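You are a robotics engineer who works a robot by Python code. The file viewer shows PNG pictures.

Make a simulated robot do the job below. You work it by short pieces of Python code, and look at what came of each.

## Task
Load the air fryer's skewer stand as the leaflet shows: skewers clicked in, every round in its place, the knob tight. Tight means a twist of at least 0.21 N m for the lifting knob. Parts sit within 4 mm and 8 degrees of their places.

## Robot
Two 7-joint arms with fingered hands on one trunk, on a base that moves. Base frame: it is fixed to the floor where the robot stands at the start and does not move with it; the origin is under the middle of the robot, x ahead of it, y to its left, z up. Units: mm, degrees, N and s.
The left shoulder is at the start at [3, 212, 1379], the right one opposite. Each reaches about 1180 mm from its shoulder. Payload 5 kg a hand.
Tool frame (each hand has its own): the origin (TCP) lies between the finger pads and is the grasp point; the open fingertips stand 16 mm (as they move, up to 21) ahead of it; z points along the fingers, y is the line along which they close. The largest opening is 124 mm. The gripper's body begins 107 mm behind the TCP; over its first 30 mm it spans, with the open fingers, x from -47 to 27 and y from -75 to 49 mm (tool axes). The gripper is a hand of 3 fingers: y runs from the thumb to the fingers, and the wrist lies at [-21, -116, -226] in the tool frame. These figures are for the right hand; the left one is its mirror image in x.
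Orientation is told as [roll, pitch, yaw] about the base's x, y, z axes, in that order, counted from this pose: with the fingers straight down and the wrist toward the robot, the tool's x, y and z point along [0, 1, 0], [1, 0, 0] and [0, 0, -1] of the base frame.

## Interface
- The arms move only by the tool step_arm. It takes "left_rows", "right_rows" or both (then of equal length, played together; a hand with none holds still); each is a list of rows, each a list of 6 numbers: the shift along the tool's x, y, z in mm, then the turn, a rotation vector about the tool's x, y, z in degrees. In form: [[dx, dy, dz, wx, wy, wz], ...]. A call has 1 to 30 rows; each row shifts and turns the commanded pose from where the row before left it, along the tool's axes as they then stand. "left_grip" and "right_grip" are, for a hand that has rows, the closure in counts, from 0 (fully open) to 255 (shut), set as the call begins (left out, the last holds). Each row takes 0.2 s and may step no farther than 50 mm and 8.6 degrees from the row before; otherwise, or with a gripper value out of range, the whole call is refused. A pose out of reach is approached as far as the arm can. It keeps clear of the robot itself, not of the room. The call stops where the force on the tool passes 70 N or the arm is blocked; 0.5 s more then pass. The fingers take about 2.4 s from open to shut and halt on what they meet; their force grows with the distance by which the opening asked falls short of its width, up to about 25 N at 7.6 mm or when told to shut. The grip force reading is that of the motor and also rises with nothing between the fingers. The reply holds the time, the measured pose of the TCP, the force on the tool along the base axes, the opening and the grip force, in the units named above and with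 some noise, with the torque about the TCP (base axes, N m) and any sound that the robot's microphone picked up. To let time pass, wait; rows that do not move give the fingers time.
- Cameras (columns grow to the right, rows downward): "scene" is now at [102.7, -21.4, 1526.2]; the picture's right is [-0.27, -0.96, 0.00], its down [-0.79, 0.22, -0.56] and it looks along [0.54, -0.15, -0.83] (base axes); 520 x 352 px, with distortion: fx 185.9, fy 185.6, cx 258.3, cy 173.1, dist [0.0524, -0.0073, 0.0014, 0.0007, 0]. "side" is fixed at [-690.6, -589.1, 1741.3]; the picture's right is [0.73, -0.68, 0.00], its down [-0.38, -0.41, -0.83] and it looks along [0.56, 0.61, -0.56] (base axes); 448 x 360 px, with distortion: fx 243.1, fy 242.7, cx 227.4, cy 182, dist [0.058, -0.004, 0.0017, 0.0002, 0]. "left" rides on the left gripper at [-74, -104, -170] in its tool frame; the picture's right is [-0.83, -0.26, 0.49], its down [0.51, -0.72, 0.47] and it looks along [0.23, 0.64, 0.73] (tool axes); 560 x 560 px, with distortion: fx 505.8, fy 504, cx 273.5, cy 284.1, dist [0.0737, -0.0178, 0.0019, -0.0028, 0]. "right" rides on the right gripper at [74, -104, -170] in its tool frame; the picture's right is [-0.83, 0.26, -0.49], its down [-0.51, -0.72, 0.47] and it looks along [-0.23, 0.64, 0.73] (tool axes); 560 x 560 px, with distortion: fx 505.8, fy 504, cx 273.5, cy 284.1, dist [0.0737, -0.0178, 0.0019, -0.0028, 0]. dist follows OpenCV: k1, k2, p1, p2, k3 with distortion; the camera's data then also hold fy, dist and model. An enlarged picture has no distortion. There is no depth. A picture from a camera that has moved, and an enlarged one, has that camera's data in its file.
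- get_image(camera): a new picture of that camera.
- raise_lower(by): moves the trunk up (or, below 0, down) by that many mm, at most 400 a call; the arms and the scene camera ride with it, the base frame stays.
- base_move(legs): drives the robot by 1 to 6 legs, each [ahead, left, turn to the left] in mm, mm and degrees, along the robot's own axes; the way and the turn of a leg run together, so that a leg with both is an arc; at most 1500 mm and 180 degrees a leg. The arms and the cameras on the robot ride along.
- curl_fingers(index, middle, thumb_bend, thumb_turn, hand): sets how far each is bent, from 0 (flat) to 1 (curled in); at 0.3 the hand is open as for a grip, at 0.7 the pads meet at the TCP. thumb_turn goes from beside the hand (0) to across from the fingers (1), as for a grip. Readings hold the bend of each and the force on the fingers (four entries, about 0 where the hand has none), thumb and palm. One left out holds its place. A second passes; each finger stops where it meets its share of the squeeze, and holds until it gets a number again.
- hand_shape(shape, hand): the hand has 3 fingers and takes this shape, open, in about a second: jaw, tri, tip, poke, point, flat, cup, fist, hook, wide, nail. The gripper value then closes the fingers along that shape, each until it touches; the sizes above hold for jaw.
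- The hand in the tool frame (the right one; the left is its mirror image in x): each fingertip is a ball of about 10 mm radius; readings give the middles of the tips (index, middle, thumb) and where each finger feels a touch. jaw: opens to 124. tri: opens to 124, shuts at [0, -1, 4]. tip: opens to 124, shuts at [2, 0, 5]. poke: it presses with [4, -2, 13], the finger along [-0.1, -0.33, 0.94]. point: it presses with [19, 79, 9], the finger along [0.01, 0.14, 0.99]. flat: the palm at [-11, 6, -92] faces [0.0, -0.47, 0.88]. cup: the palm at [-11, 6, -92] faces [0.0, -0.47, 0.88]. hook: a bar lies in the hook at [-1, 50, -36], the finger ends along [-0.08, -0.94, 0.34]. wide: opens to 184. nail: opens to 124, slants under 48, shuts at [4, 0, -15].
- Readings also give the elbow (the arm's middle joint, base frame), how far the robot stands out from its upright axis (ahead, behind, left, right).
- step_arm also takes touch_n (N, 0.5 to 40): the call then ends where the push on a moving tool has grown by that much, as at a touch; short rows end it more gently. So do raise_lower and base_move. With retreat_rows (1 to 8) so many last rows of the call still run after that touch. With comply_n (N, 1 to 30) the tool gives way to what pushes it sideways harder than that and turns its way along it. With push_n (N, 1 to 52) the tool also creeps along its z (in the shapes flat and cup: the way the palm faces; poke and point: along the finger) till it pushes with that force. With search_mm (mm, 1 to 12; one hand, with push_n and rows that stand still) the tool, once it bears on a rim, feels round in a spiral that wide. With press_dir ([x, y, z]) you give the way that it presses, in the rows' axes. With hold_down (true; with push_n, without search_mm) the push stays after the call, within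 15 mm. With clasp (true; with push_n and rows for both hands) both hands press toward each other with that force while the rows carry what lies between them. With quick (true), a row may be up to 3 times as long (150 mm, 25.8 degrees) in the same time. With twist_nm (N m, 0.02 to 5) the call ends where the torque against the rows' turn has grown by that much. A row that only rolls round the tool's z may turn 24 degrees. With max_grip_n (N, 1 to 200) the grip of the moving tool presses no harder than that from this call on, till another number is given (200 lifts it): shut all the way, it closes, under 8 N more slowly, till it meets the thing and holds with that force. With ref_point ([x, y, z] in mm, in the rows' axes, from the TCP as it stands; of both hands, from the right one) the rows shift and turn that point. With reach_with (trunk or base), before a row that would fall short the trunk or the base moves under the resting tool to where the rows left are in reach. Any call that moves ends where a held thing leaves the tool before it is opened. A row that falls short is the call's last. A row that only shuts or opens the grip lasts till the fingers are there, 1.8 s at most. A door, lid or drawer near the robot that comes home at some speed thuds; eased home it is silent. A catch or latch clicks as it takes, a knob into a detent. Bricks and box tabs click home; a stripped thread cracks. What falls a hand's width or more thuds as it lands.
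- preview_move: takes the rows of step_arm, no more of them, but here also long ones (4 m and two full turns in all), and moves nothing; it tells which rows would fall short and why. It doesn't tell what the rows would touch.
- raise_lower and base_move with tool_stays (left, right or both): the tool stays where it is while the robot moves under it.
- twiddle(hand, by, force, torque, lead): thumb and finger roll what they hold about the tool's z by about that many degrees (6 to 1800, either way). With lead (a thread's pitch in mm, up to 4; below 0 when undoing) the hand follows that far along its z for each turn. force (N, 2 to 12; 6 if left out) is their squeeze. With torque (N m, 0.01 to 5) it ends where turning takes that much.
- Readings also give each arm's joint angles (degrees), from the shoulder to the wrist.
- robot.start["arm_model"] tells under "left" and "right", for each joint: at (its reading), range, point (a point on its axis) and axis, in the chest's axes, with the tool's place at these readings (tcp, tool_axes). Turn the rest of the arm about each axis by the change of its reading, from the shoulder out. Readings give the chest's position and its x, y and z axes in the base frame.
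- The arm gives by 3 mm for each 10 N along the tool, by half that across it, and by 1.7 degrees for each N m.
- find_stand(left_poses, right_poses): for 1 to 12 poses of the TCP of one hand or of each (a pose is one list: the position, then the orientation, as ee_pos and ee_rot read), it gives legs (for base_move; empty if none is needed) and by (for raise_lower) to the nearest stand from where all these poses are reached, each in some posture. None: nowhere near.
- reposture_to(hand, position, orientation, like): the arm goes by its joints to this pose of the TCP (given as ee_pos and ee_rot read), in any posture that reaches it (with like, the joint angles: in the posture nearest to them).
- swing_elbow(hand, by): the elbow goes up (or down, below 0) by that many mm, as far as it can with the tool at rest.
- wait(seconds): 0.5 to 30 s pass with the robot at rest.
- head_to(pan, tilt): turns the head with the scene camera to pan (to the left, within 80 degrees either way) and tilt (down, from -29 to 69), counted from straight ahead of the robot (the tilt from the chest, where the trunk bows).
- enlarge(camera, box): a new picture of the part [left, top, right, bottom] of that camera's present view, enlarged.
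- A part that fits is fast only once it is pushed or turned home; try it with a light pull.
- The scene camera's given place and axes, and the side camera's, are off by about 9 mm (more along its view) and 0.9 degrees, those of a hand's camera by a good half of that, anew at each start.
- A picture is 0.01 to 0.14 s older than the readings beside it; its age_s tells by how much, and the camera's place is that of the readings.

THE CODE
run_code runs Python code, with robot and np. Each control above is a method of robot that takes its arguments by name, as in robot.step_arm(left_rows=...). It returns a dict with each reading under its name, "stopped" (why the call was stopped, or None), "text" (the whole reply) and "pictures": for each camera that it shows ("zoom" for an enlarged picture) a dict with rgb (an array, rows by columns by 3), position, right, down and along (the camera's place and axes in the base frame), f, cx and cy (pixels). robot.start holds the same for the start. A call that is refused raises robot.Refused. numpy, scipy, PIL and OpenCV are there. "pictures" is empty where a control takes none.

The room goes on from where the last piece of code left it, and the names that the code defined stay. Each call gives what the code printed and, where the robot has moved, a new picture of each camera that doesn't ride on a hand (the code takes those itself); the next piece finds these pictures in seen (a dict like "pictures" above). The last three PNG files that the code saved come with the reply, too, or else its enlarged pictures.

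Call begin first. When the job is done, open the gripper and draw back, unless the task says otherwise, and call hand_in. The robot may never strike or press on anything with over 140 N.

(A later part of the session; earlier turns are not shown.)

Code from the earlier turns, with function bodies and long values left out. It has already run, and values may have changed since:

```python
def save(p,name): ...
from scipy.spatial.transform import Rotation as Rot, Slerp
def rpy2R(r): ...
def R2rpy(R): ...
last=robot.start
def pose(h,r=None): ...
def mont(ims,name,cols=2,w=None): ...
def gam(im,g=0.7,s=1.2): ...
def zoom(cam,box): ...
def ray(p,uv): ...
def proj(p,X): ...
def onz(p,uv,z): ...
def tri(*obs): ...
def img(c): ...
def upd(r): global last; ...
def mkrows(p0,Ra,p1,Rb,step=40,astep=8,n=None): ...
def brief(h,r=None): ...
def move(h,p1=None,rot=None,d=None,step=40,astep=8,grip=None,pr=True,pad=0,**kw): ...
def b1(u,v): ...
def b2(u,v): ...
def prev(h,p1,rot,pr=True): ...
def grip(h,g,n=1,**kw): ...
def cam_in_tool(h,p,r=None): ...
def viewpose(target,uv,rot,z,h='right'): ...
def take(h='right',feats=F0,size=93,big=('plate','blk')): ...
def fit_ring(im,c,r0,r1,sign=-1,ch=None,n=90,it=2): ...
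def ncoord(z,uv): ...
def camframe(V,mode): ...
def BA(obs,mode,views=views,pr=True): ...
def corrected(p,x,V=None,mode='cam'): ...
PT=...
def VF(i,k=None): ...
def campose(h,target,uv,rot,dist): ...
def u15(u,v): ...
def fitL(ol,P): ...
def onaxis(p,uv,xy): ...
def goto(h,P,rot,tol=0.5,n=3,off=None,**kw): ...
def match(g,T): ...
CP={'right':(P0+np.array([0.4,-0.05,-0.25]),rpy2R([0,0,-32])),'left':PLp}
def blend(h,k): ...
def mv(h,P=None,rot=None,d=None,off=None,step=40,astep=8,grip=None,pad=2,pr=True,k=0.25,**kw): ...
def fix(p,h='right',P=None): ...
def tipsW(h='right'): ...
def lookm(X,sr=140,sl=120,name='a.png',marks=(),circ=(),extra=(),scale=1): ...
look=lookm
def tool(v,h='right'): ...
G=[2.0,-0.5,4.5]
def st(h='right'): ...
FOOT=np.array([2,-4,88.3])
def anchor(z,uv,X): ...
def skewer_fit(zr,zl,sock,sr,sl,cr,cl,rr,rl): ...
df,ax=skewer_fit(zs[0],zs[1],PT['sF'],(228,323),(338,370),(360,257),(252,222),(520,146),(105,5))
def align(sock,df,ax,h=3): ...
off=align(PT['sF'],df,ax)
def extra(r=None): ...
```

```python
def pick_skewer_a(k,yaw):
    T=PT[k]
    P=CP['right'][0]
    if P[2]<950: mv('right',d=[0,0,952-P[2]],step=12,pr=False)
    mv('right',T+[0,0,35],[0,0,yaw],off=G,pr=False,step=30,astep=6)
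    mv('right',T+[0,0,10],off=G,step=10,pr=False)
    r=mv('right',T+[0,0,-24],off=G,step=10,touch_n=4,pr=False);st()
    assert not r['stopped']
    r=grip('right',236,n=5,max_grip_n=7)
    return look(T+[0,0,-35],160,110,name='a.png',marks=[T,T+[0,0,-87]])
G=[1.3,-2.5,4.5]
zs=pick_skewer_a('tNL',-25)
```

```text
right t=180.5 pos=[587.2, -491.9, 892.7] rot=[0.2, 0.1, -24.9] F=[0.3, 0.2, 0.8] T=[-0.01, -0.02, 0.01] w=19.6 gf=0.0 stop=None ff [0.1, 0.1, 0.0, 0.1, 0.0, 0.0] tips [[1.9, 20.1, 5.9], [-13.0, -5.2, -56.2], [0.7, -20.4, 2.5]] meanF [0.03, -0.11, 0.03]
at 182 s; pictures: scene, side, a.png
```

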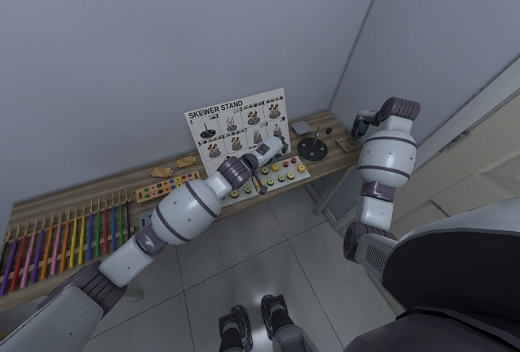

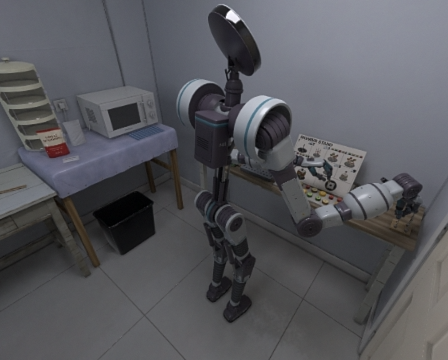

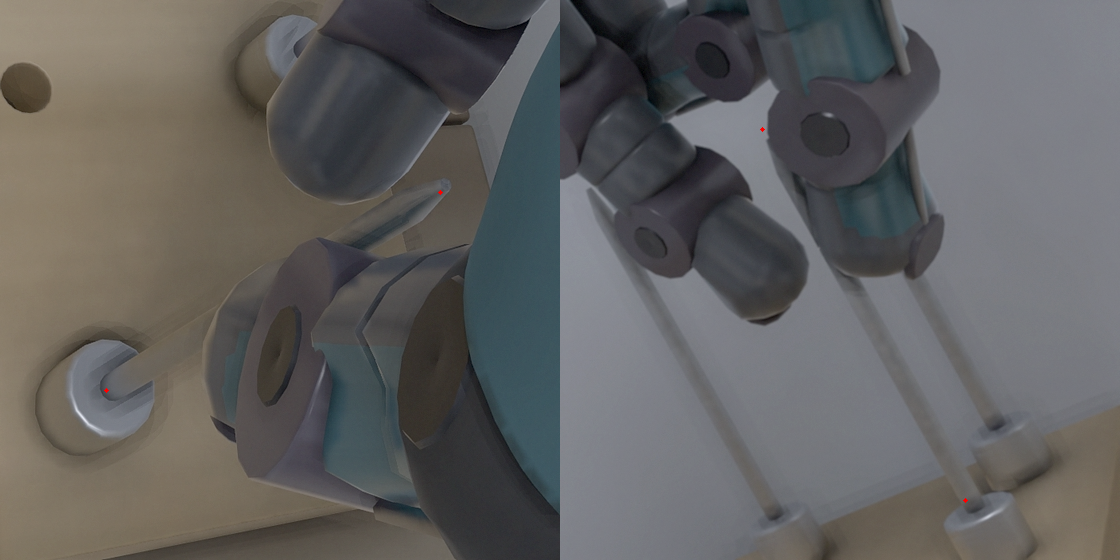

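```python
def pick_skewer_b():
    r=grip('right',251,n=8,max_grip_n=7);st();print(extra())
    ff=r['right_finger forces']
    assert not r['stopped'] and ff[0]>3 and ff[4]>3
    r=mv('right',d=[0,0,22],step=3,pr=False);st()
    assert not r['stopped'] and r['right_finger forces'][0]>3
def carry_skewer(s,yaw):
    r=mv('right',d=[0,0,37],step=8,pr=False)
    r=mv('right',PT[s]+[0,0,44],[0,0,yaw],off=FOOT,step=12,astep=4,pr=False)
    r=mv('right',PT[s]+[0,0,9],off=FOOT,step=6,pr=False,pad=4,touch_n=3);st()
    return look(PT[s]+[0,0,15],100,93,name='a.png')
FOOT=np.array([0.8,-4,88.5])
pick_skewer_b()
zs=carry_skewer('sN',20)
```

```text
right t=184.5 pos=[587.2, -491.8, 892.7] rot=[0.2, 0.1, -24.9] F=[-0.5, 0.1, 0.5] T=[-0.03, 0.05, -0.02] w=0.5 gf=6.1 stop=None ff [4.7, 0.1, 0.1, 0.0, 4.8, 0.0] tips [[3.5, 8.2, 4.8], [-12.7, -3.2, -70.9], [0.2, -10.3, 2.9]] meanF [-0.15, 0.1, 0.15]
{'right_touch': [[0.4, 0.7, 5.5], None, [0.0, -2.4, 2.3]]}
right t=186.6 pos=[586.0, -492.3, 914.4] rot=[0.2, 0.1, -24.9] F=[-1.2, -0.5, -0.5] T=[-0.02, -0.01, -0.02] w=1.3 gf=5.9 stop=None ff [5.0, 0.1, 0.1, 0.0, 4.8, 0.0] tips [[3.5, 8.2, 4.8], [-12.7, -3.2, -70.9], [0.2, -10.3, 2.9]] meanF [0.17, 0.07, -0.23]
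right t=194.8 pos=[597.2, -297.9, 918.2] rot=[-0.1, 0.2, 19.7] F=[-0.1, 0.3, -0.4] T=[0.05, 0.02, 0.0] w=0.0 gf=7.0 stop=None ff [0.1, 0.1, 0.1, 0.0, 0.1, 0.1] tips [[4.2, 4.4, 5.2], [-12.9, -3.9, -70.7], [0.2, -7.7, 2.6]] meanF [-0.07, 0.13, 0.18]
at 195 s; pictures: scene, side, a.png
```

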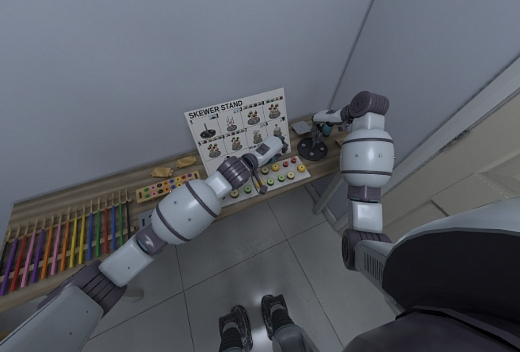

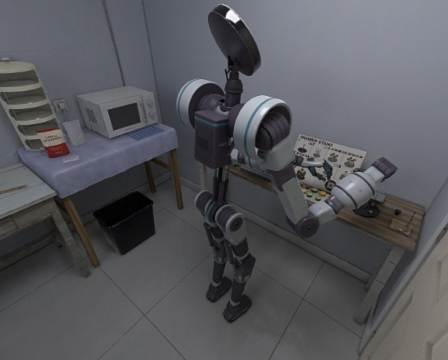

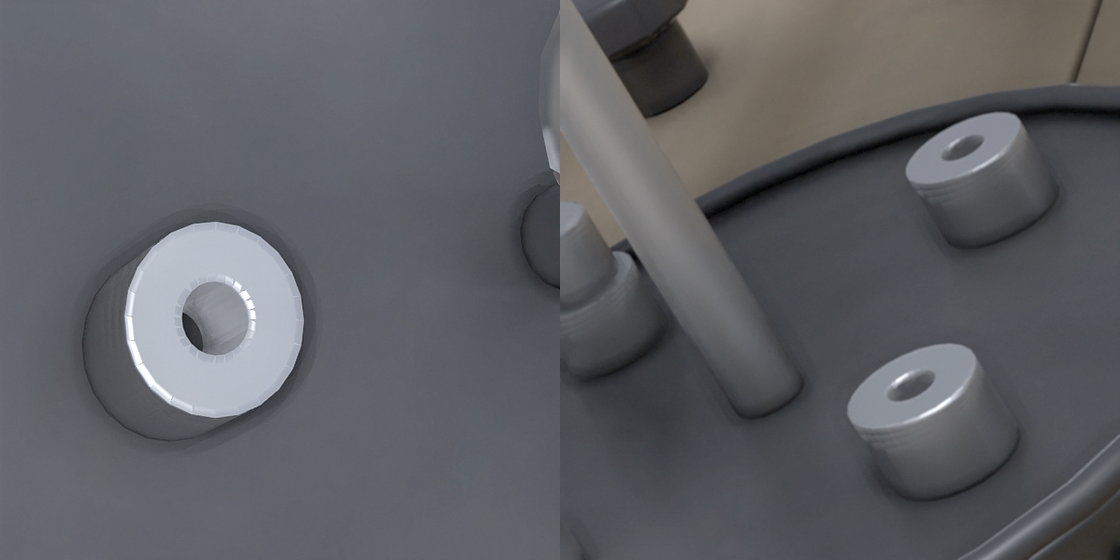

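```python
z1=zoom('left',[330,170,560,420]);z2=zoom('side',[360,170,440,240]);z3=zoom('scene',[290,110,380,180])
mont([gam(z['rgb']) for z in (z1,z2,z3,img('right'))],'a.png')
```

```text
at 195 s; pictures: a.png
```

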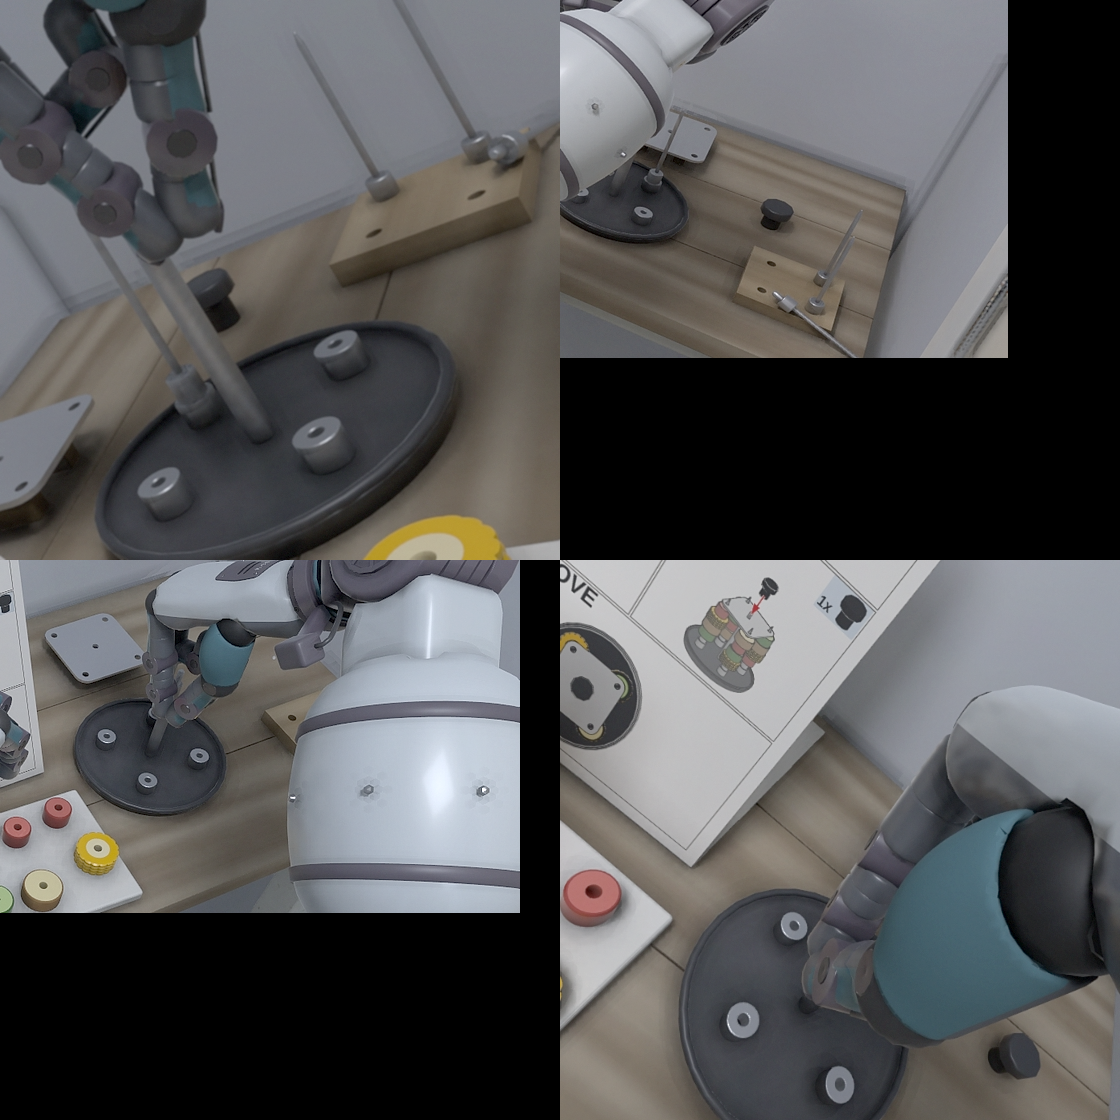

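```python
mv('right',d=[0,0,50],step=12,pr=False)
grip('right',215,n=4)
K0=np.array([555,-540,820.])
Vs=[]
for rot,uv,z in [([0,0,-50],(130,420),975),([0,0,-10],(140,400),975)]:
    P=viewpose(K0,uv,rot,z);P[1]=max(P[1],-535);print(P)
    r=mv('right',P,rot,step=30,astep=6,pad=4);print(r['stands out'])
    p=fix(img('right'));u,v=proj(p,K0);l=int(np.clip(u-130,0,300));t=int(np.clip(v-130,0,300))
    Vs.append(fix(zoom('right',[l,t,l+260,t+260])))
zl=fix(zoom('left',[450,180,560,290]),'left');zsd=zoom('side',[385,205,435,250])
mont([gam(z['rgb']) for z in Vs+[zl,zsd]],'a.png')
```

```text
[ 520.45 -535.    975.  ]
right t=201.2 pos=[521.9, -535.4, 975.8] rot=[0.2, 0.0, -50.0] F=[0.2, 0.6, 0.6] T=[-0.02, -0.02, 0.0] w=20.4 gf=0.0 stop=None 
[586.0, 260.0, 432.0, 741.0]
[ 518.28 -535.    975.  ]
right t=203.5 pos=[517.0, -535.1, 975.5] rot=[-0.1, -0.1, -10.1] F=[-0.4, -0.6, -0.2] T=[0.01, 0.0, 0.04] w=20.4 gf=0.1 stop=None 
[586.0, 260.0, 432.0, 744.0]
at 204 s; pictures: scene, side, a.png
```

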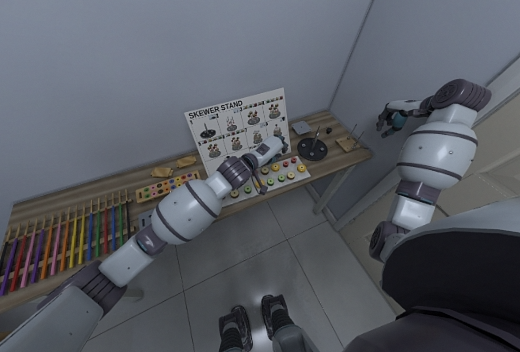

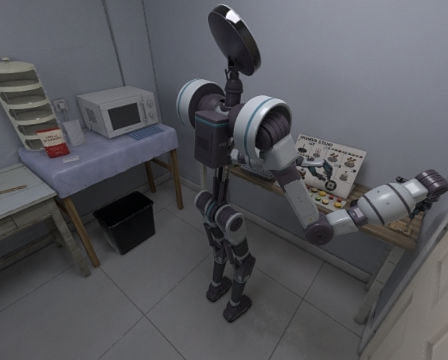

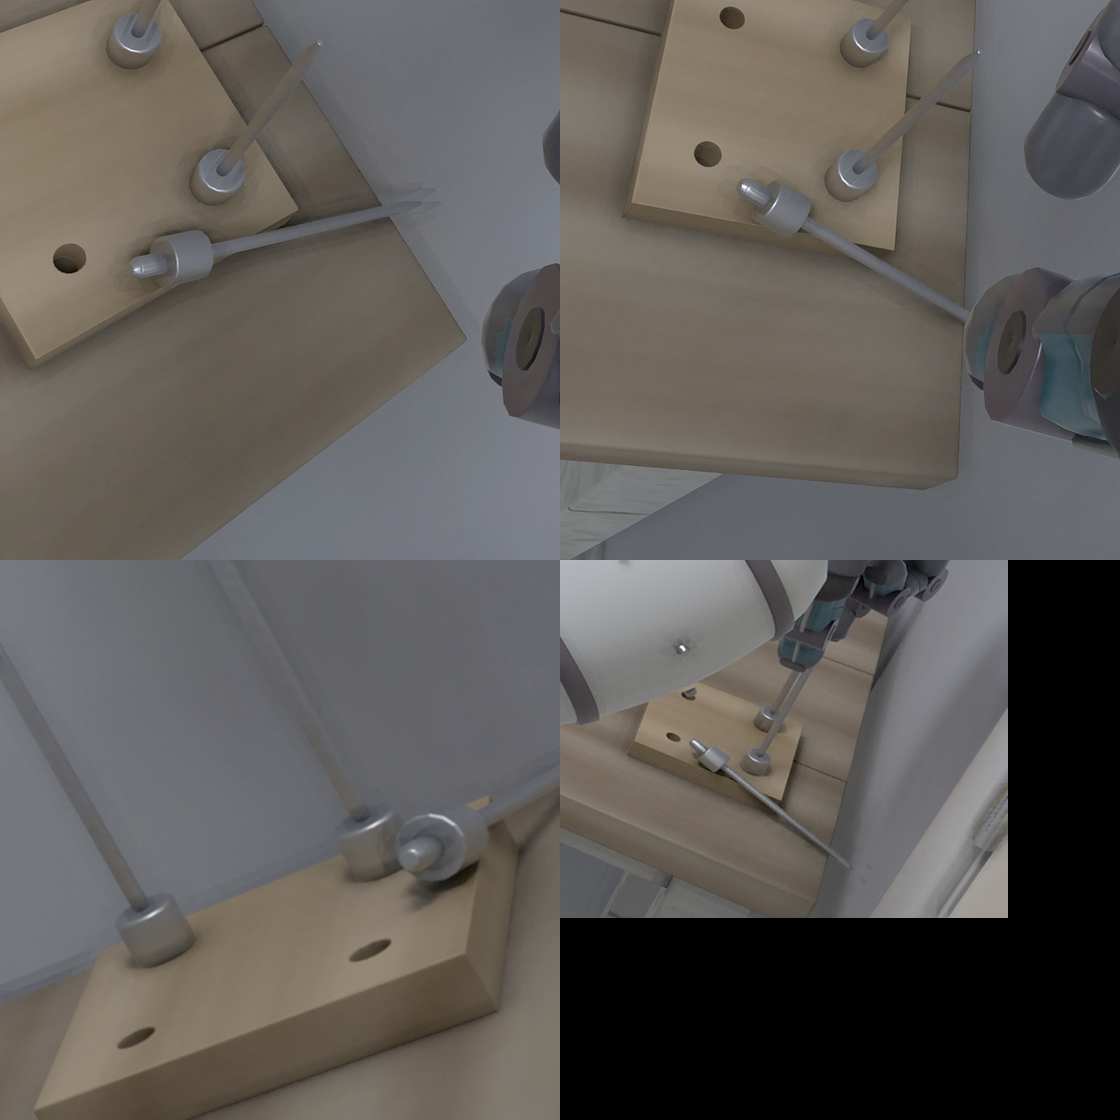

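```python
zla=anchor(zl,(146,909-560),[640.5,-527.6,825.6])
pg=tri((Vs[0],(132,267)),(Vs[1],(182,185)),(zla,(412,298)));print('peg tip',pg)
n1=np.cross(ray(Vs[0],(220,250))[1],ray(Vs[0],(380,212))[1]);n2=np.cross(ray(Vs[1],(250,226))[1],ray(Vs[1],(400,314))[1])
n3=np.cross(ray(zla,(412,298))[1],ray(zla,(555,219))[1])
N=np.array([n/np.linalg.norm(n) for n in (n1,n2,n3)]);ax=np.linalg.svd(N)[2][-1];ax*=-np.sign(ax[1]);print(ax*100,N@ax)
for s in (0,10,20.7,60,107.5):
    X=pg[0]+s*ax;print(s,X,proj(Vs[0],X),proj(Vs[1],X),proj(zla,X))
print('wall y at tip',-566.3-0.135*(907.6-X[0]))
```

```text
peg tip (array([ 573.85, -501.9 ,  826.15]), [0.4, 0.7, 0.3])
[ -8.9  -96.18 -25.9 ] [ 0. -0.  0.]
0 [ 573.85 -501.9   826.15] [132.2  268.59] [183.07 183.01] [413.61 298.64]
10 [ 572.96 -511.52  823.56] [165.24 260.87] [209.73 198.6 ] [433.91 287.44]
20.7 [ 572.01 -521.81  820.79] [198.8  253.04] [237.44 214.81] [455.11 275.75]
60 [ 568.51 -559.61  810.61] [308.18 227.5 ] [332.65 270.5 ] [528.66 235.2 ]
107.5 [ 564.29 -605.29  798.31] [417.06 202.08] [435.56 330.7 ] [609.41 190.68]
wall y at tip -612.647173531218
at 204 s; pictures: none, as the robot has not moved
```

```python
G=[3.5,-1.5,4.5]
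zs=pick_skewer_a('tFR',-32);print(last['stands out'])
def watch(n=4,dt=1.0):
    ims=[]
    p=fix(img('right'));P,R=CP['right'];u,v=proj(p,P+R@np.array([2,-2,25]));box=[int(u-80),int(v-80),int(u+80),int(v+80)]
    g0=None
    for i in range(n):
        z=zoom('right',box);g=z['rgb'].mean(2).astype(np.float32)
        ims.append(gam(z['rgb']))
        print(last['t'],last['right_grip_width'],last['right_finger_force'],last['right_finger forces'],last['right_fingertips'],last.get('right_touch'),last['stopped'])
        if i<n-1: upd(robot.wait(seconds=dt))
    return ims
```

```text
right t=208.5 pos=[639.6, -531.3, 892.6] rot=[0.1, -0.3, -32.1] F=[-0.5, 0.4, 0.4] T=[0.01, -0.03, 0.02] w=20.5 gf=0.0 stop=None ff [0.0, 0.0, 0.1, 0.0, 0.1, 0.0] tips [[2.1, 18.5, 5.1], [-13.1, -3.8, -56.5], [0.6, -19.9, 2.9]] meanF [0.29, -0.2, -0.19]
[696.0, 260.0, 432.0, 732.0]
at 211 s; pictures: scene, side, a.png
```

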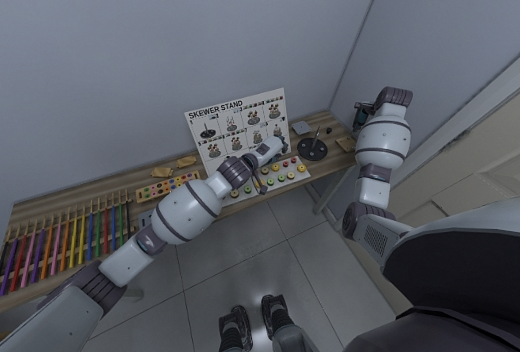

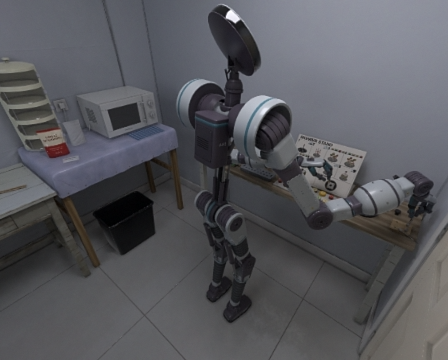

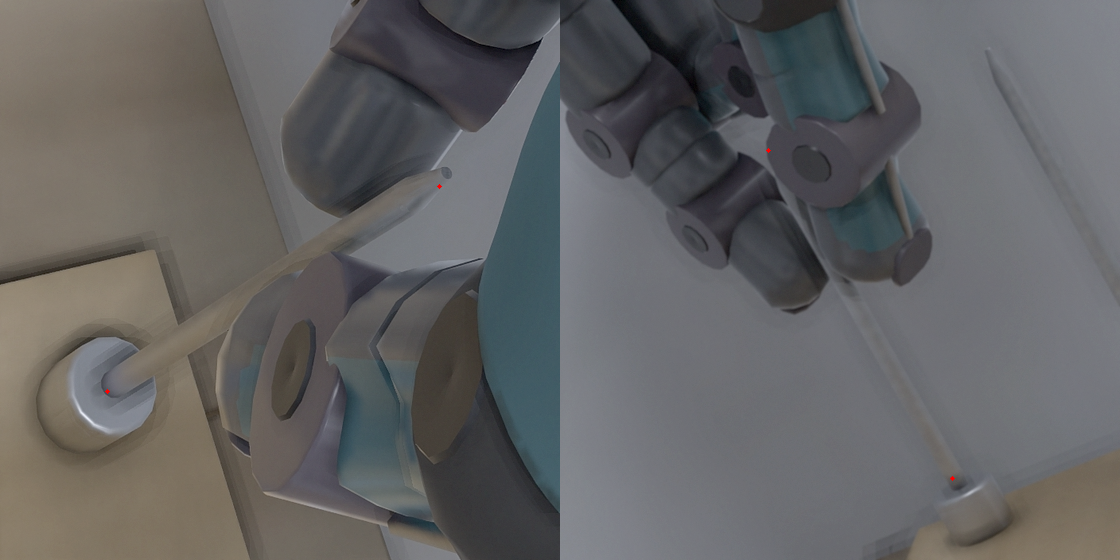

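```python
r=grip('right',251,n=6,max_grip_n=7);st();print(extra())
mv('right',d=[0,0,4],step=2,pr=False,k=0)
ims=watch(6,1.5);mont(ims,'a.png',cols=3)
```

```text
right t=212.1 pos=[639.7, -531.5, 892.6] rot=[0.0, -0.3, -32.1] F=[0.3, 0.7, -0.1] T=[0.0, -0.01, 0.02] w=0.4 gf=6.2 stop=None ff [5.9, 0.1, 0.1, 0.1, 5.7, 0.0] tips [[4.1, 7.8, 6.5], [-13.2, -3.9, -68.6], [-0.8, -11.3, 3.9]] meanF [0.22, 0.12, 0.28]
{'right_touch': [[2.7, 1.4, 5.0], None, [2.1, -2.3, 4.6]]}
213.0 0.4 5.8 [5.7, 0.0, 0.0, 0.1, 5.7, 0.1] [[4.1, 7.8, 6.5], [-12.8, -3.3, -71.1], [-0.8, -11.3, 3.9]] [[2.7, 1.3, 6.3], None, [2.5, -2.4, 3.5]] None
214.5 0.4 6.0 [5.9, 0.0, 0.0, 0.1, 5.9, 0.1] [[4.1, 7.8, 6.5], [-12.8, -3.3, -71.1], [1.5, -11.4, 3.7]] [[2.7, 1.2, 6.3], None, [3.0, -2.9, 4.2]] None
216.0 0.4 6.9 [6.6, 0.1, 0.0, 0.0, 6.5, 0.1] [[2.9, 7.3, 5.8], [-12.8, -3.3, -71.1], [-0.1, -11.4, 4.2]] [[2.7, 1.2, 5.0], None, [1.7, -3.1, 4.2]] None
217.5 0.4 7.0 [6.5, 0.0, 0.0, 0.1, 6.5, 0.0] [[2.9, 7.3, 5.8], [-12.8, -3.3, -71.1], [-0.1, -11.4, 4.2]] [[3.5, 0.5, 4.6], None, [1.7, -2.9, 4.2]] None
219.0 0.4 6.3 [6.6, 0.0, 0.0, 0.1, 6.3, 0.1] [[2.9, 7.3, 5.8], [-12.8, -3.3, -71.1], [-0.1, -11.4, 4.2]] [[3.1, 0.5, 4.8], None, [1.8, -2.6, 3.9]] None
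220.5 0.4 6.8 [6.4, 0.0, 0.0, 0.1, 6.6, 0.0] [[2.9, 7.3, 5.8], [-12.8, -3.3, -71.1], [-0.1, -11.4, 4.2]] [[2.9, 1.6, 5.4], None, [2.4, -2.6, 3.9]] None
at 221 s; pictures: scene, side, a.png
```

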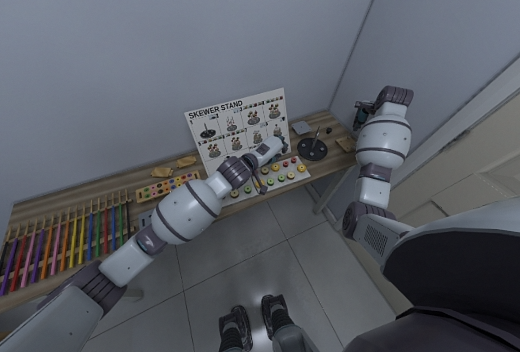

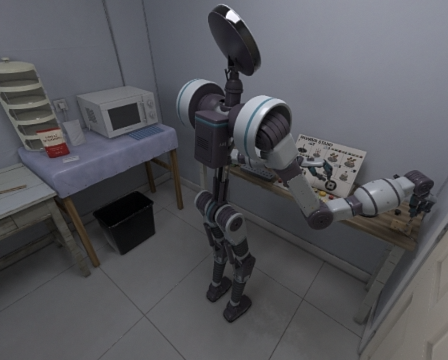

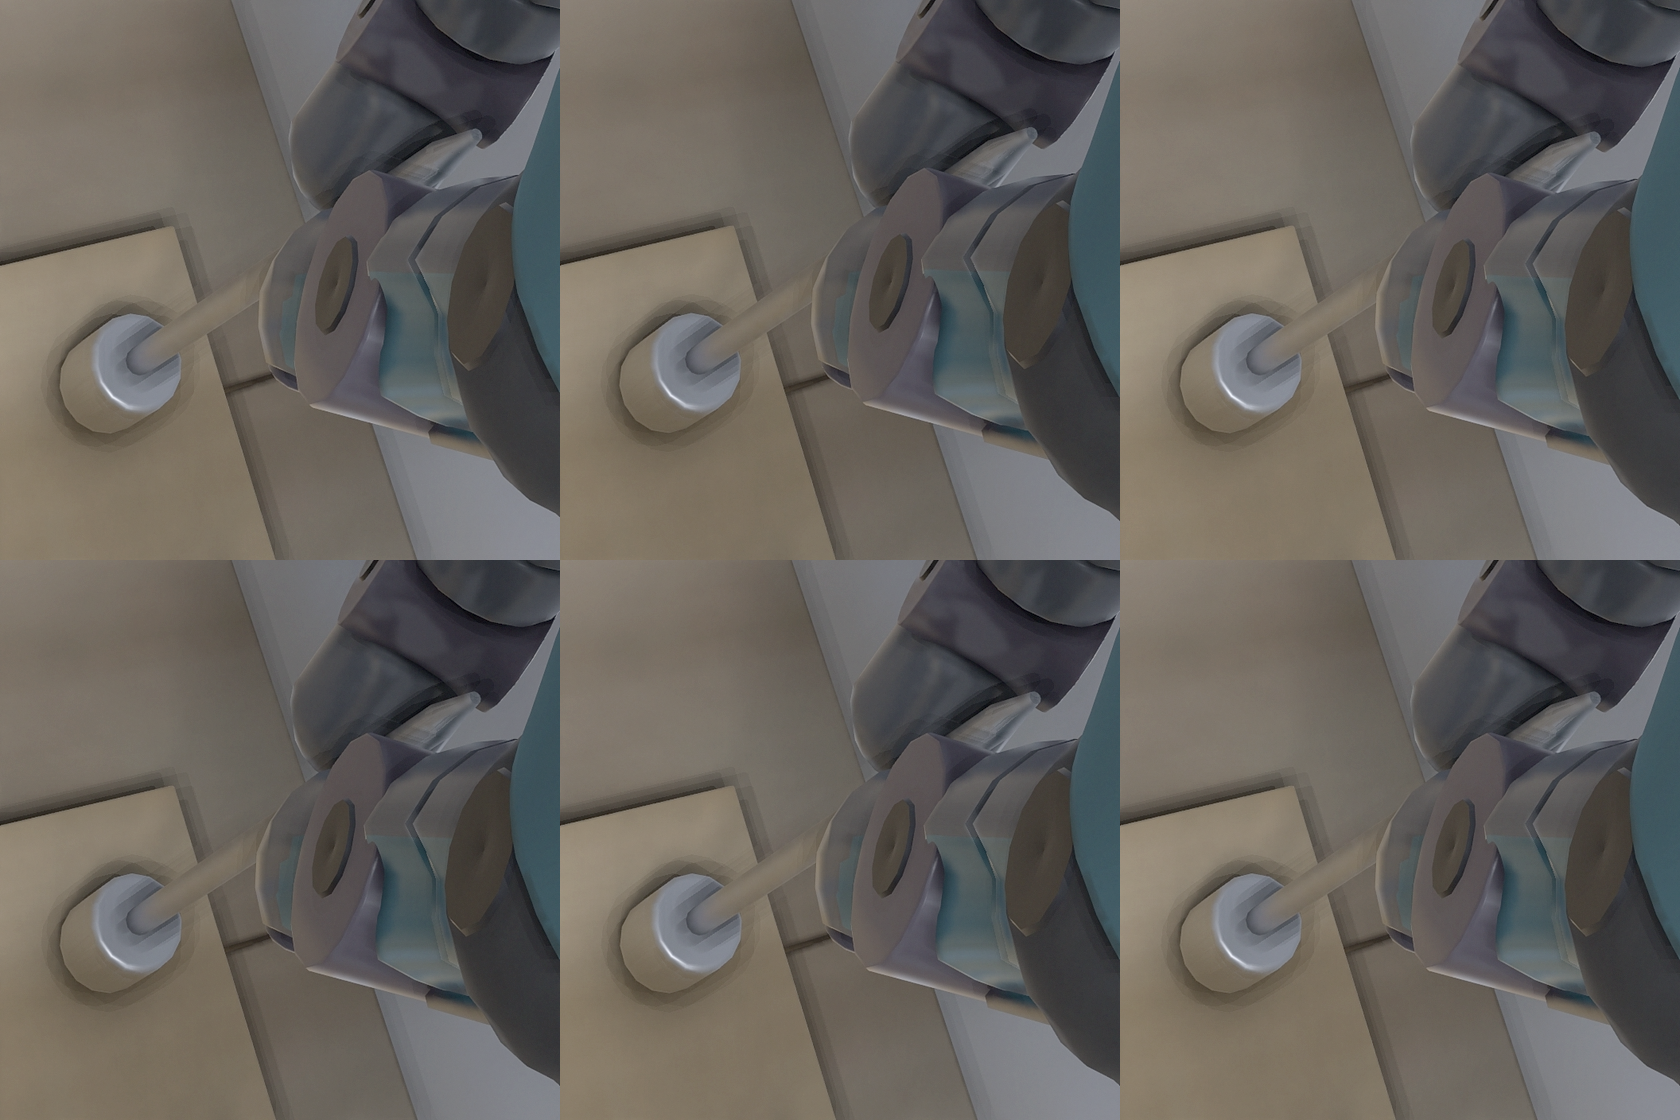

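```python
def held(r,th=2.5):
    ff=r['right_finger forces'];ok=(not r['stopped']) and max(ff[0],ff[1])>th and ff[4]>th
    if not ok: st();print(r['text'][-300:]);raise RuntimeError('not held / stopped')
    return r
FOOT=np.array([2.5,-1.5,88.5])
held(mv('right',d=[0,0,56],step=4,pr=False));print(last['right_touch'])
held(mv('right',[600,-400,864],off=FOOT,step=8,pr=False));print(last['right_touch'])
held(mv('right',[595,-290,864],off=FOOT,step=8,pr=False));print(last['right_touch'])
held(mv('right',PT['sL']+[0,0,43],off=FOOT,step=8,pr=False))
held(mv('right',PT['sL']+[0,0,9],off=FOOT,step=5,pr=False,pad=4,touch_n=3));st();print(last['right_touch'])
zs=look(PT['sL']+[0,0,15],100,93,name='a.png')
```

```text
[[2.9, 0.5, 5.6], None, [1.5, -2.5, 4.1]]
[[1.8, 1.3, 4.6], None, [1.9, -3.2, 3.6]]
[[2.9, 1.2, 4.8], None, [1.9, -3.1, 3.9]]
right t=236.0 pos=[657.2, -286.0, 919.6] rot=[0.1, 0.1, -32.1] F=[0.3, 0.0, 0.2] T=[0.02, 0.02, 0.0] w=0.4 gf=7.0 stop=None ff [6.5, 0.0, 0.0, 0.1, 6.7, 0.0] tips [[2.9, 7.3, 5.8], [-12.8, -3.3, -71.1], [1.8, -11.3, 4.1]] meanF [-0.09, 0.25, 0.01]
[[3.7, 0.9, 5.1], None, [4.0, -2.9, 3.6]]
at 236 s; pictures: scene, side, a.png
```

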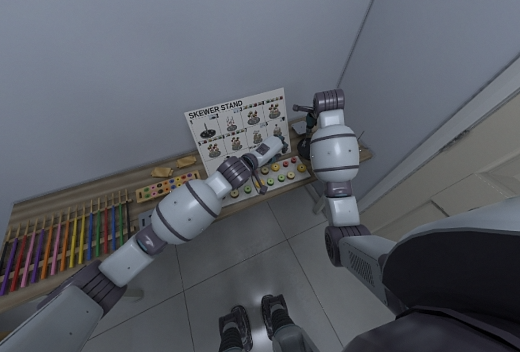

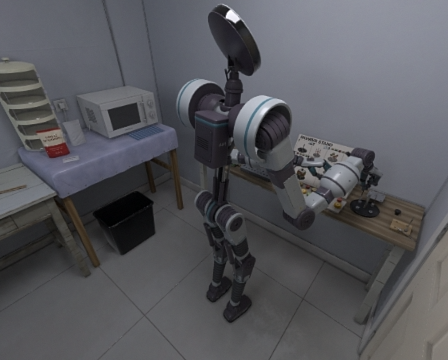

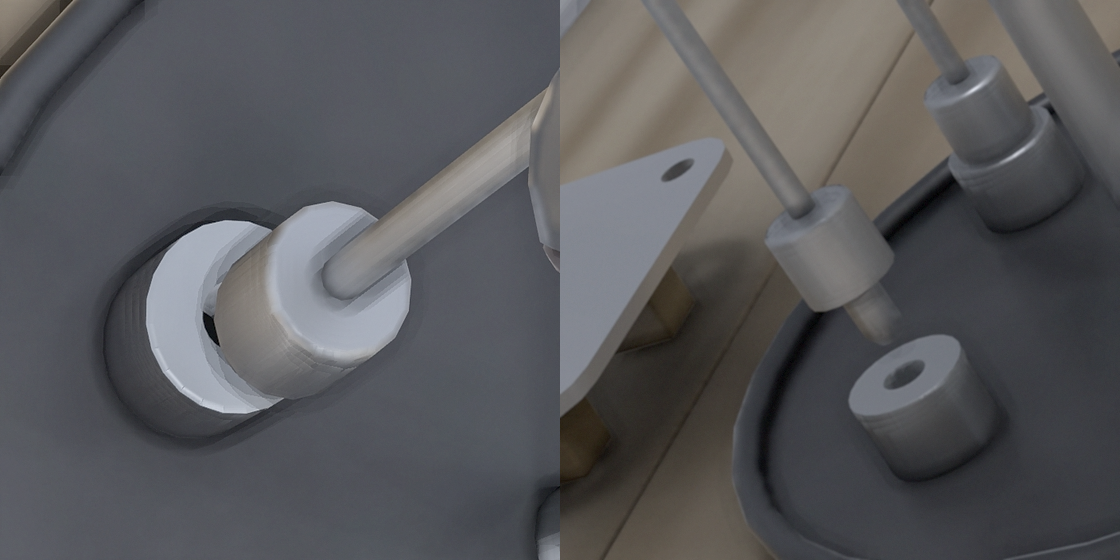

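```python
def skewer_fit2(zr,zl,sock,sr,sl,cr,cl,pinch=(2.5,-1,4.5)):
    a=anchor(zr,sr,sock);b=anchor(zl,sl,sock)
    c,e=tri((a,cr),(b,cl))
    P,R=CP['right'];top=P+R@np.array(pinch)+a['position']-zr['position']
    ax=top-c;L=np.linalg.norm(ax);ax/=L
    foot=c-ax*20.7
    print('collar top',c-sock,e,'L',L,'tilt deg',np.degrees(ax[:2]),'foot',foot-sock,'anchors',a['position']-zr['position'],b['position']-zl['position'],'foot in left',proj(b,foot))
    return foot-sock,ax
df,ax=skewer_fit2(zs[0],zs[1],PT['sL'],(236,316),(344,375),(342,279),(244,212))
_=skewer_fit(zs[0],zs[1],PT['sL'],(236,316),(344,375),(342,279),(244,212),(515,137),(95,3))
```

```text
collar top [-3.28  2.91 30.55] [0.0, 0.0] L 62.32891693462468 tilt deg [ 3.04 -1.93] foot [-4.37  3.61  9.89] anchors [-0.36  1.23 -0.59] [ 0.81 -0.36  1.74] foot in left [322.76 331.59]
collar top [-3.28  2.91 30.55] [0.0, 0.0] tilt deg [ 5.35 -1.22] foot [-5.21  3.35  9.94] anchors [-0.36  1.23 -0.59] [ 0.81 -0.36  1.74]
at 236 s; pictures: none, as the robot has not moved
```

```python
off=align(PT['sL'],df,ax,h=4);print(off);held(upd(robot.wait(seconds=0.5)))
zs=look(PT['sL']+[0,0,15],100,93,name='a.png')
```

```text
[ 3.31 -7.19 87.95]
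at 238 s; pictures: scene, side, a.png
```

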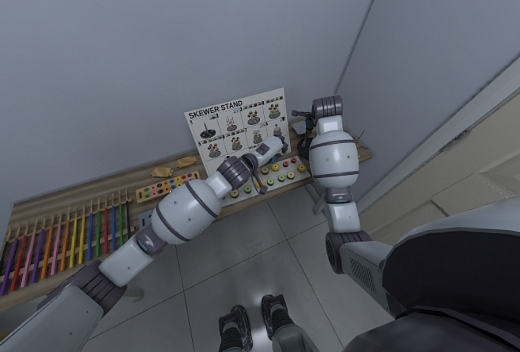

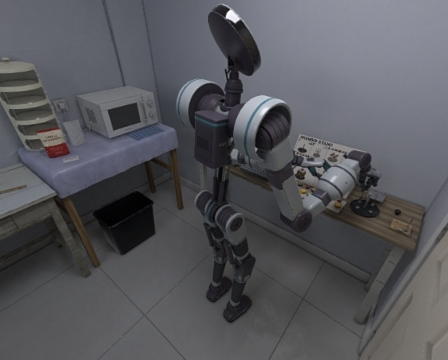

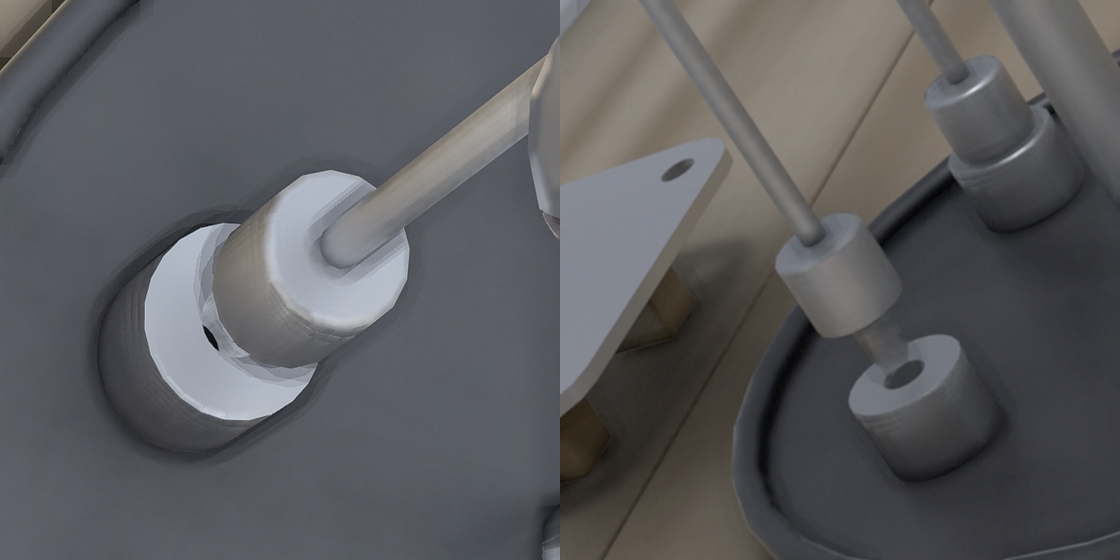

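```python
df,ax=skewer_fit2(zs[0],zs[1],PT['sL'],(236,321),(344,375),(340,248),(254,239))
def push_home(maxF=9,n=10):
    snap=False
    for i in range(n):
        r=mv('right',d=[0,0,-1.2],step=1.2,k=0,pr=False,pad=3);F=r['right_mean force'];print(r['right_ee_pos'],F,r['right_finger forces'],r.get('heard'))
        if r.get('heard'):snap=True;break
        if r['stopped'] or F[2]>maxF:break
    return snap
mv('right',d=[-df[0],-df[1],0],k=0,pr=False)
r=mv('right',d=[0,0,-df[2]-6],step=1,touch_n=2,k=0,pr=False);st()
if not r['stopped']: push_home()
zs=look(PT['sL']+[0,0,25],140,120,name='a.png')
```

```text
collar top [-0.43  1.12 25.05] [0.0, 0.0] L 61.678267178502125 tilt deg [ 0.28 -0.49] foot [-0.53  1.3   4.35] anchors [-0.47  1.81 -0.95] [ 0.81 -0.36  1.74] foot in left [328.17 356.15]
right t=241.3 pos=[657.3, -286.8, 902.7] rot=[0.1, -3.5, -32.1] F=[0.0, 0.0, 0.3] T=[0.01, 0.0, 0.03] w=0.4 gf=7.0 stop=None ff [6.5, 0.0, 0.0, 0.0, 6.4, 0.0] tips [[2.9, 7.3, 5.8], [-12.8, -3.3, -71.1], [0.4, -11.5, 4.1]] meanF [-0.08, -0.33, -0.48]
[657.8, -287.6, 902.6] [-0.13, -0.25, -0.23] [6.5, 0.0, 0.0, 0.1, 6.5, 0.0] None
[656.0, -286.5, 900.8] [-0.01, -0.16, -0.44] [6.5, 0.0, 0.0, 0.0, 6.5, 0.0] None
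  >> heard: snap
[656.5, -286.1, 899.5] [-0.1, 0.67, 2.4] [6.7, 0.0, 0.1, 0.0, 7.0, 0.1] snap
at 245 s; pictures: scene, side, a.png
```

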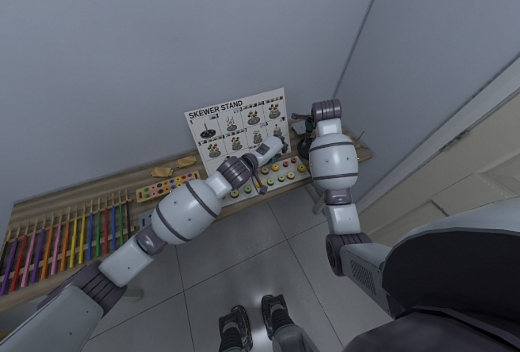

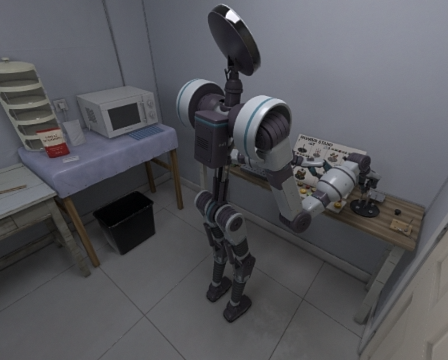

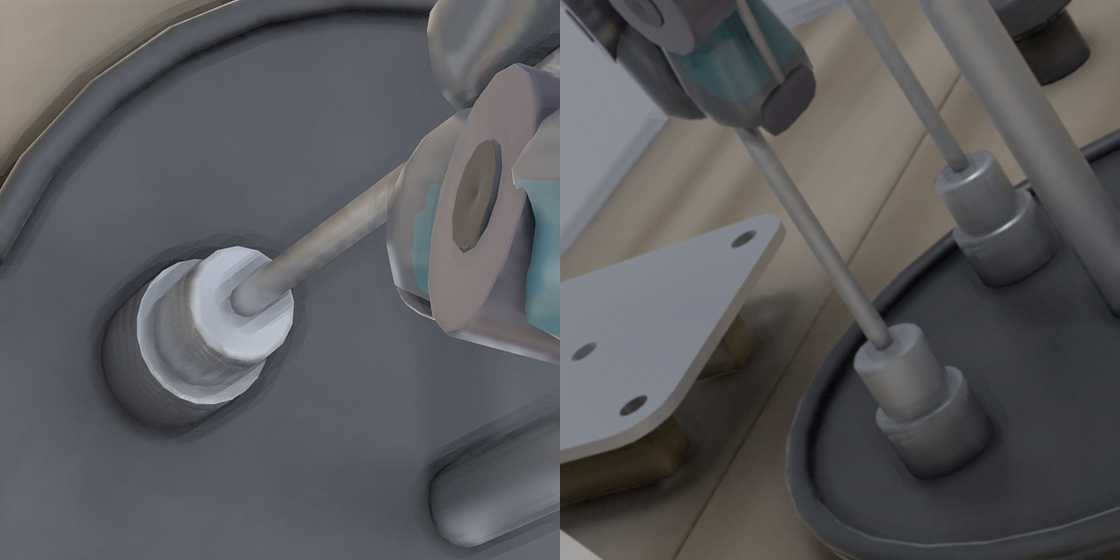

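```python
def seat_and_test():
    for dz in (-1.5,3.0,1.5,1.5):
        r=mv('right',d=[0,0,dz],step=1,k=0,pr=False,pad=4);print(r['right_ee_pos'],r['right_mean force'],r['right_finger forces'],r.get('heard'))
        if r['right_mean force'][2]<-1.8:break
    mv('right',d=[0,0,-1.5],k=0,pr=False)
    r=grip('right',215,n=6);st();blend('right',0.5)
seat_and_test()
zs=pick_skewer_a('tNR',-32);print(last['stands out'])
```

```text
[track reset] right [-1.1   0.47  3.77] [0.12 0.05 0.01]
[656.2, -287.0, 901.3] [-0.2, 0.55, 4.23] [6.6, 0.0, 0.0, 0.0, 8.5, 0.0] None
[656.5, -286.1, 901.9] [-2.83, 0.87, -1.25] [5.4, 0.0, 0.0, 0.0, 7.9, 0.0] None
  [track reset] right [ 0.1  0.9 -3.6] [ 0.   0.  -0.1]
[656.3, -286.1, 902.2] [-1.61, 0.34, -2.69] [5.7, 0.0, 0.0, 0.0, 7.3, 0.1] None
right t=252.2 pos=[655.8, -286.8, 900.5] rot=[0.1, -3.5, -32.2] F=[1.0, 0.4, 0.5] T=[-0.01, 0.0, 0.0] w=18.4 gf=0.2 stop=None ff [0.0, 0.0, 0.0, 0.0, 0.0, 0.0] tips [[2.4, 20.0, 6.1], [-12.8, -4.9, -56.7], [0.8, -21.1, 4.9]] meanF [-0.03, 0.02, 0.07]
right t=259.4 pos=[590.0, -537.9, 893.2] rot=[0.0, 0.1, -31.9] F=[-0.5, -0.1, 0.5] T=[0.03, 0.02, -0.03] w=18.2 gf=0.0 stop=None ff [0.0, 0.1, 0.0, 0.0, 0.1, 0.1] tips [[2.4, 20.0, 6.1], [-12.8, -4.9, -56.7], [0.8, -21.1, 4.9]] meanF [-0.08, -0.22, 0.09]
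[648.0, 260.0, 432.0, 739.0]
at 262 s; pictures: scene, side, a.png
```

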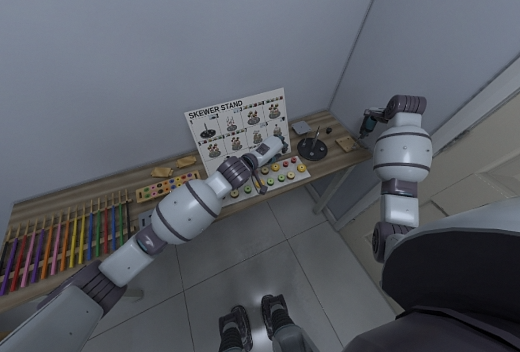

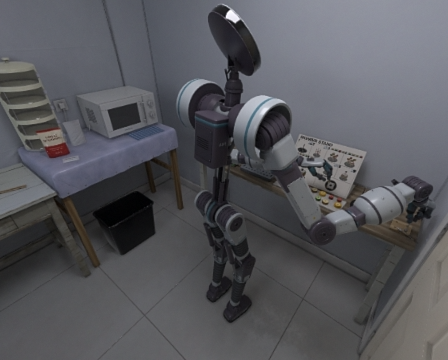

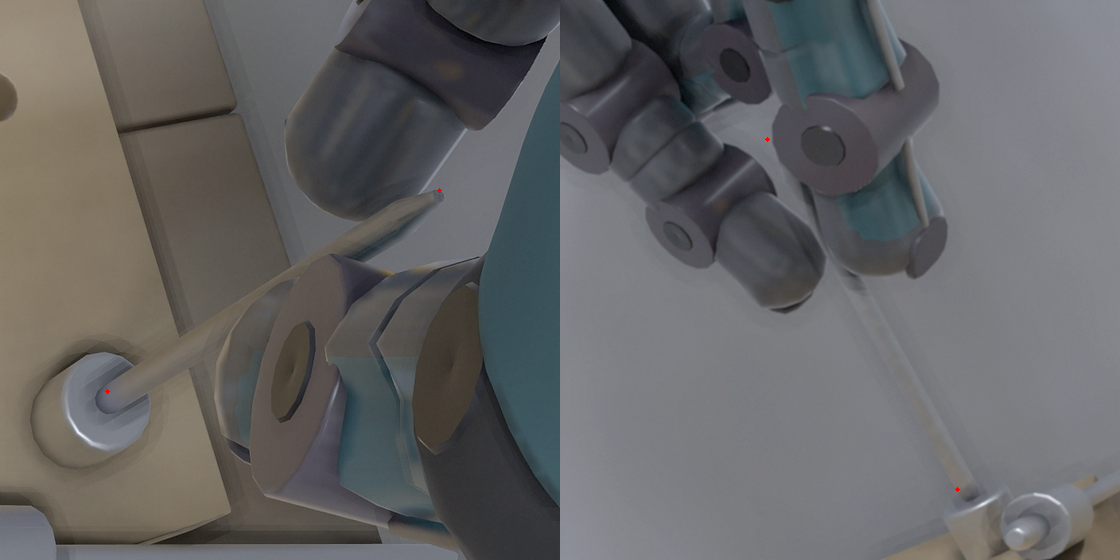

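```python
mv('right',d=tool([-0.3,-2.2,0]),k=0,pr=False)
r=grip('right',251,n=6,max_grip_n=7);st();print(extra())
mv('right',d=[0,0,4],step=2,pr=False,k=0)
ims=watch(4,1.5);mont([ims[0],ims[-1]],'a.png',cols=2)
```

```text
right t=264.1 pos=[590.5, -536.4, 894.0] rot=[0.0, 0.1, -31.9] F=[-0.5, -0.4, -0.1] T=[0.01, 0.0, -0.01] w=0.2 gf=7.1 stop=None ff [7.0, 0.0, 0.1, 0.0, 6.9, 0.1] tips [[2.4, 9.2, 4.4], [-12.6, -3.9, -71.0], [-0.1, -9.4, 2.8]] meanF [0.05, -0.05, -0.08]
{'right_touch': [[2.3, 2.3, 4.9], None, [0.9, -0.9, 3.9]]}
265.0 0.2 7.2 [7.1, 0.1, 0.1, 0.0, 6.8, 0.1] [[2.4, 9.2, 4.4], [-13.4, -3.4, -72.3], [-0.1, -9.4, 2.8]] [[1.2, 1.4, 5.0], None, [0.8, -1.1, 3.3]] None
266.5 0.2 6.8 [7.0, 0.0, 0.0, 0.1, 6.9, 0.0] [[2.4, 9.2, 4.4], [-13.4, -3.4, -72.3], [-0.1, -9.4, 2.8]] [[2.4, 1.3, 4.2], None, [0.9, -1.8, 4.1]] None
268.0 0.1 7.5 [6.8, 0.0, 0.0, 0.0, 6.7, 0.1] [[2.4, 9.2, 4.4], [-13.4, -3.4, -72.3], [-0.4, -9.9, 3.3]] [[2.1, 1.7, 5.3], None, [0.9, -2.3, 4.4]] None
269.5 0.1 7.2 [6.7, 0.0, 0.0, 0.0, 6.7, 0.0] [[2.4, 9.2, 4.4], [-13.4, -3.4, -72.3], [-0.4, -9.9, 3.3]] [[2.0, 1.4, 5.1], None, [0.7, -1.6, 3.9]] None
at 270 s; pictures: scene, side, a.png
```

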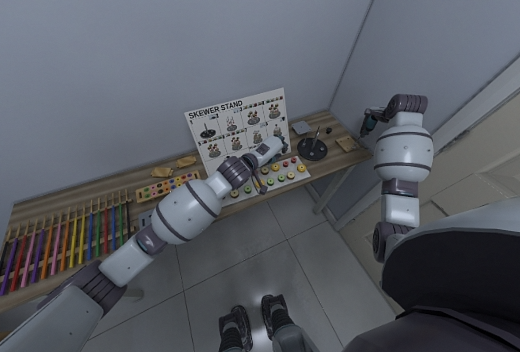

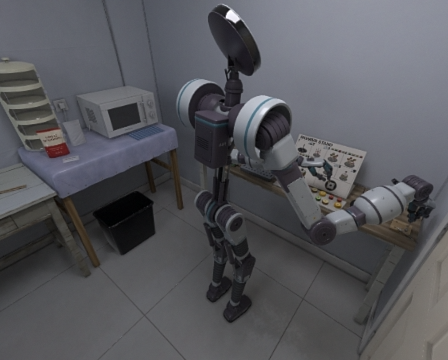

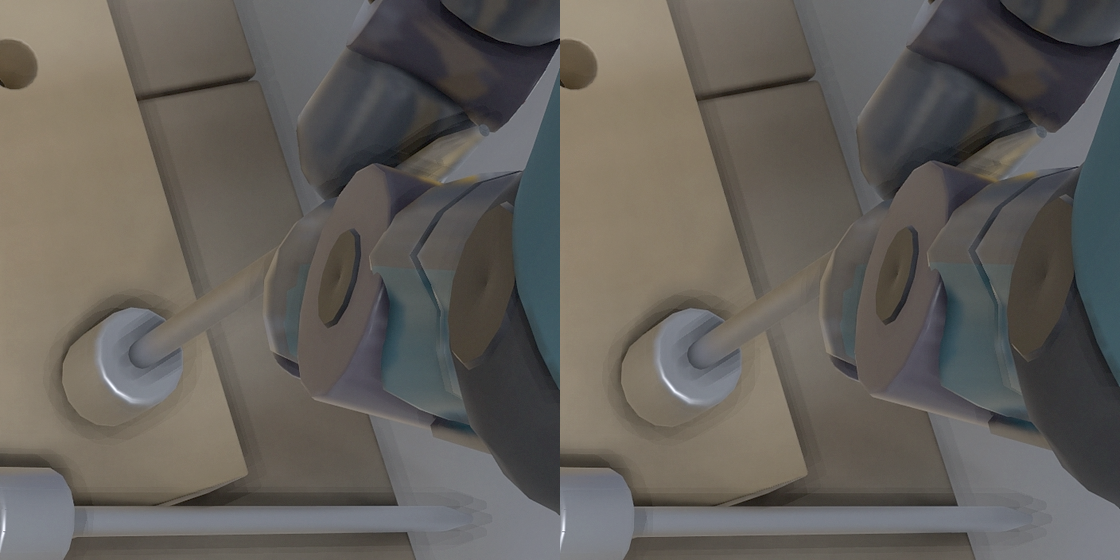

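```python
FOOT=np.array([2.0,-4,88.5])
held(mv('right',d=[0,0,56],step=4,pr=False));print(last['right_touch'])
held(mv('right',PT['sR']+[0,0,43],off=FOOT,step=8,pr=False))
held(mv('right',PT['sR']+[0,0,8],off=FOOT,step=5,pr=False,pad=4,touch_n=3));st();print(last['right_touch'])
zs=look(PT['sR']+[0,0,15],100,93,name='a.png')
```

```text
[[2.8, 1.9, 5.0], None, [1.7, -2.1, 3.9]]
right t=280.3 pos=[611.8, -364.1, 918.5] rot=[0.0, 0.2, -31.9] F=[-0.5, -0.4, -0.6] T=[0.0, 0.03, -0.02] w=0.1 gf=7.5 stop=None ff [7.2, 0.0, 0.0, 0.0, 7.2, 0.1] tips [[2.4, 9.2, 4.4], [-13.4, -3.4, -72.3], [-0.2, -10.2, 3.6]] meanF [-0.13, 0.11, -0.32]
[[1.9, 3.0, 4.8], None, [2.4, -1.3, 4.2]]
at 280 s; pictures: scene, side, a.png
```

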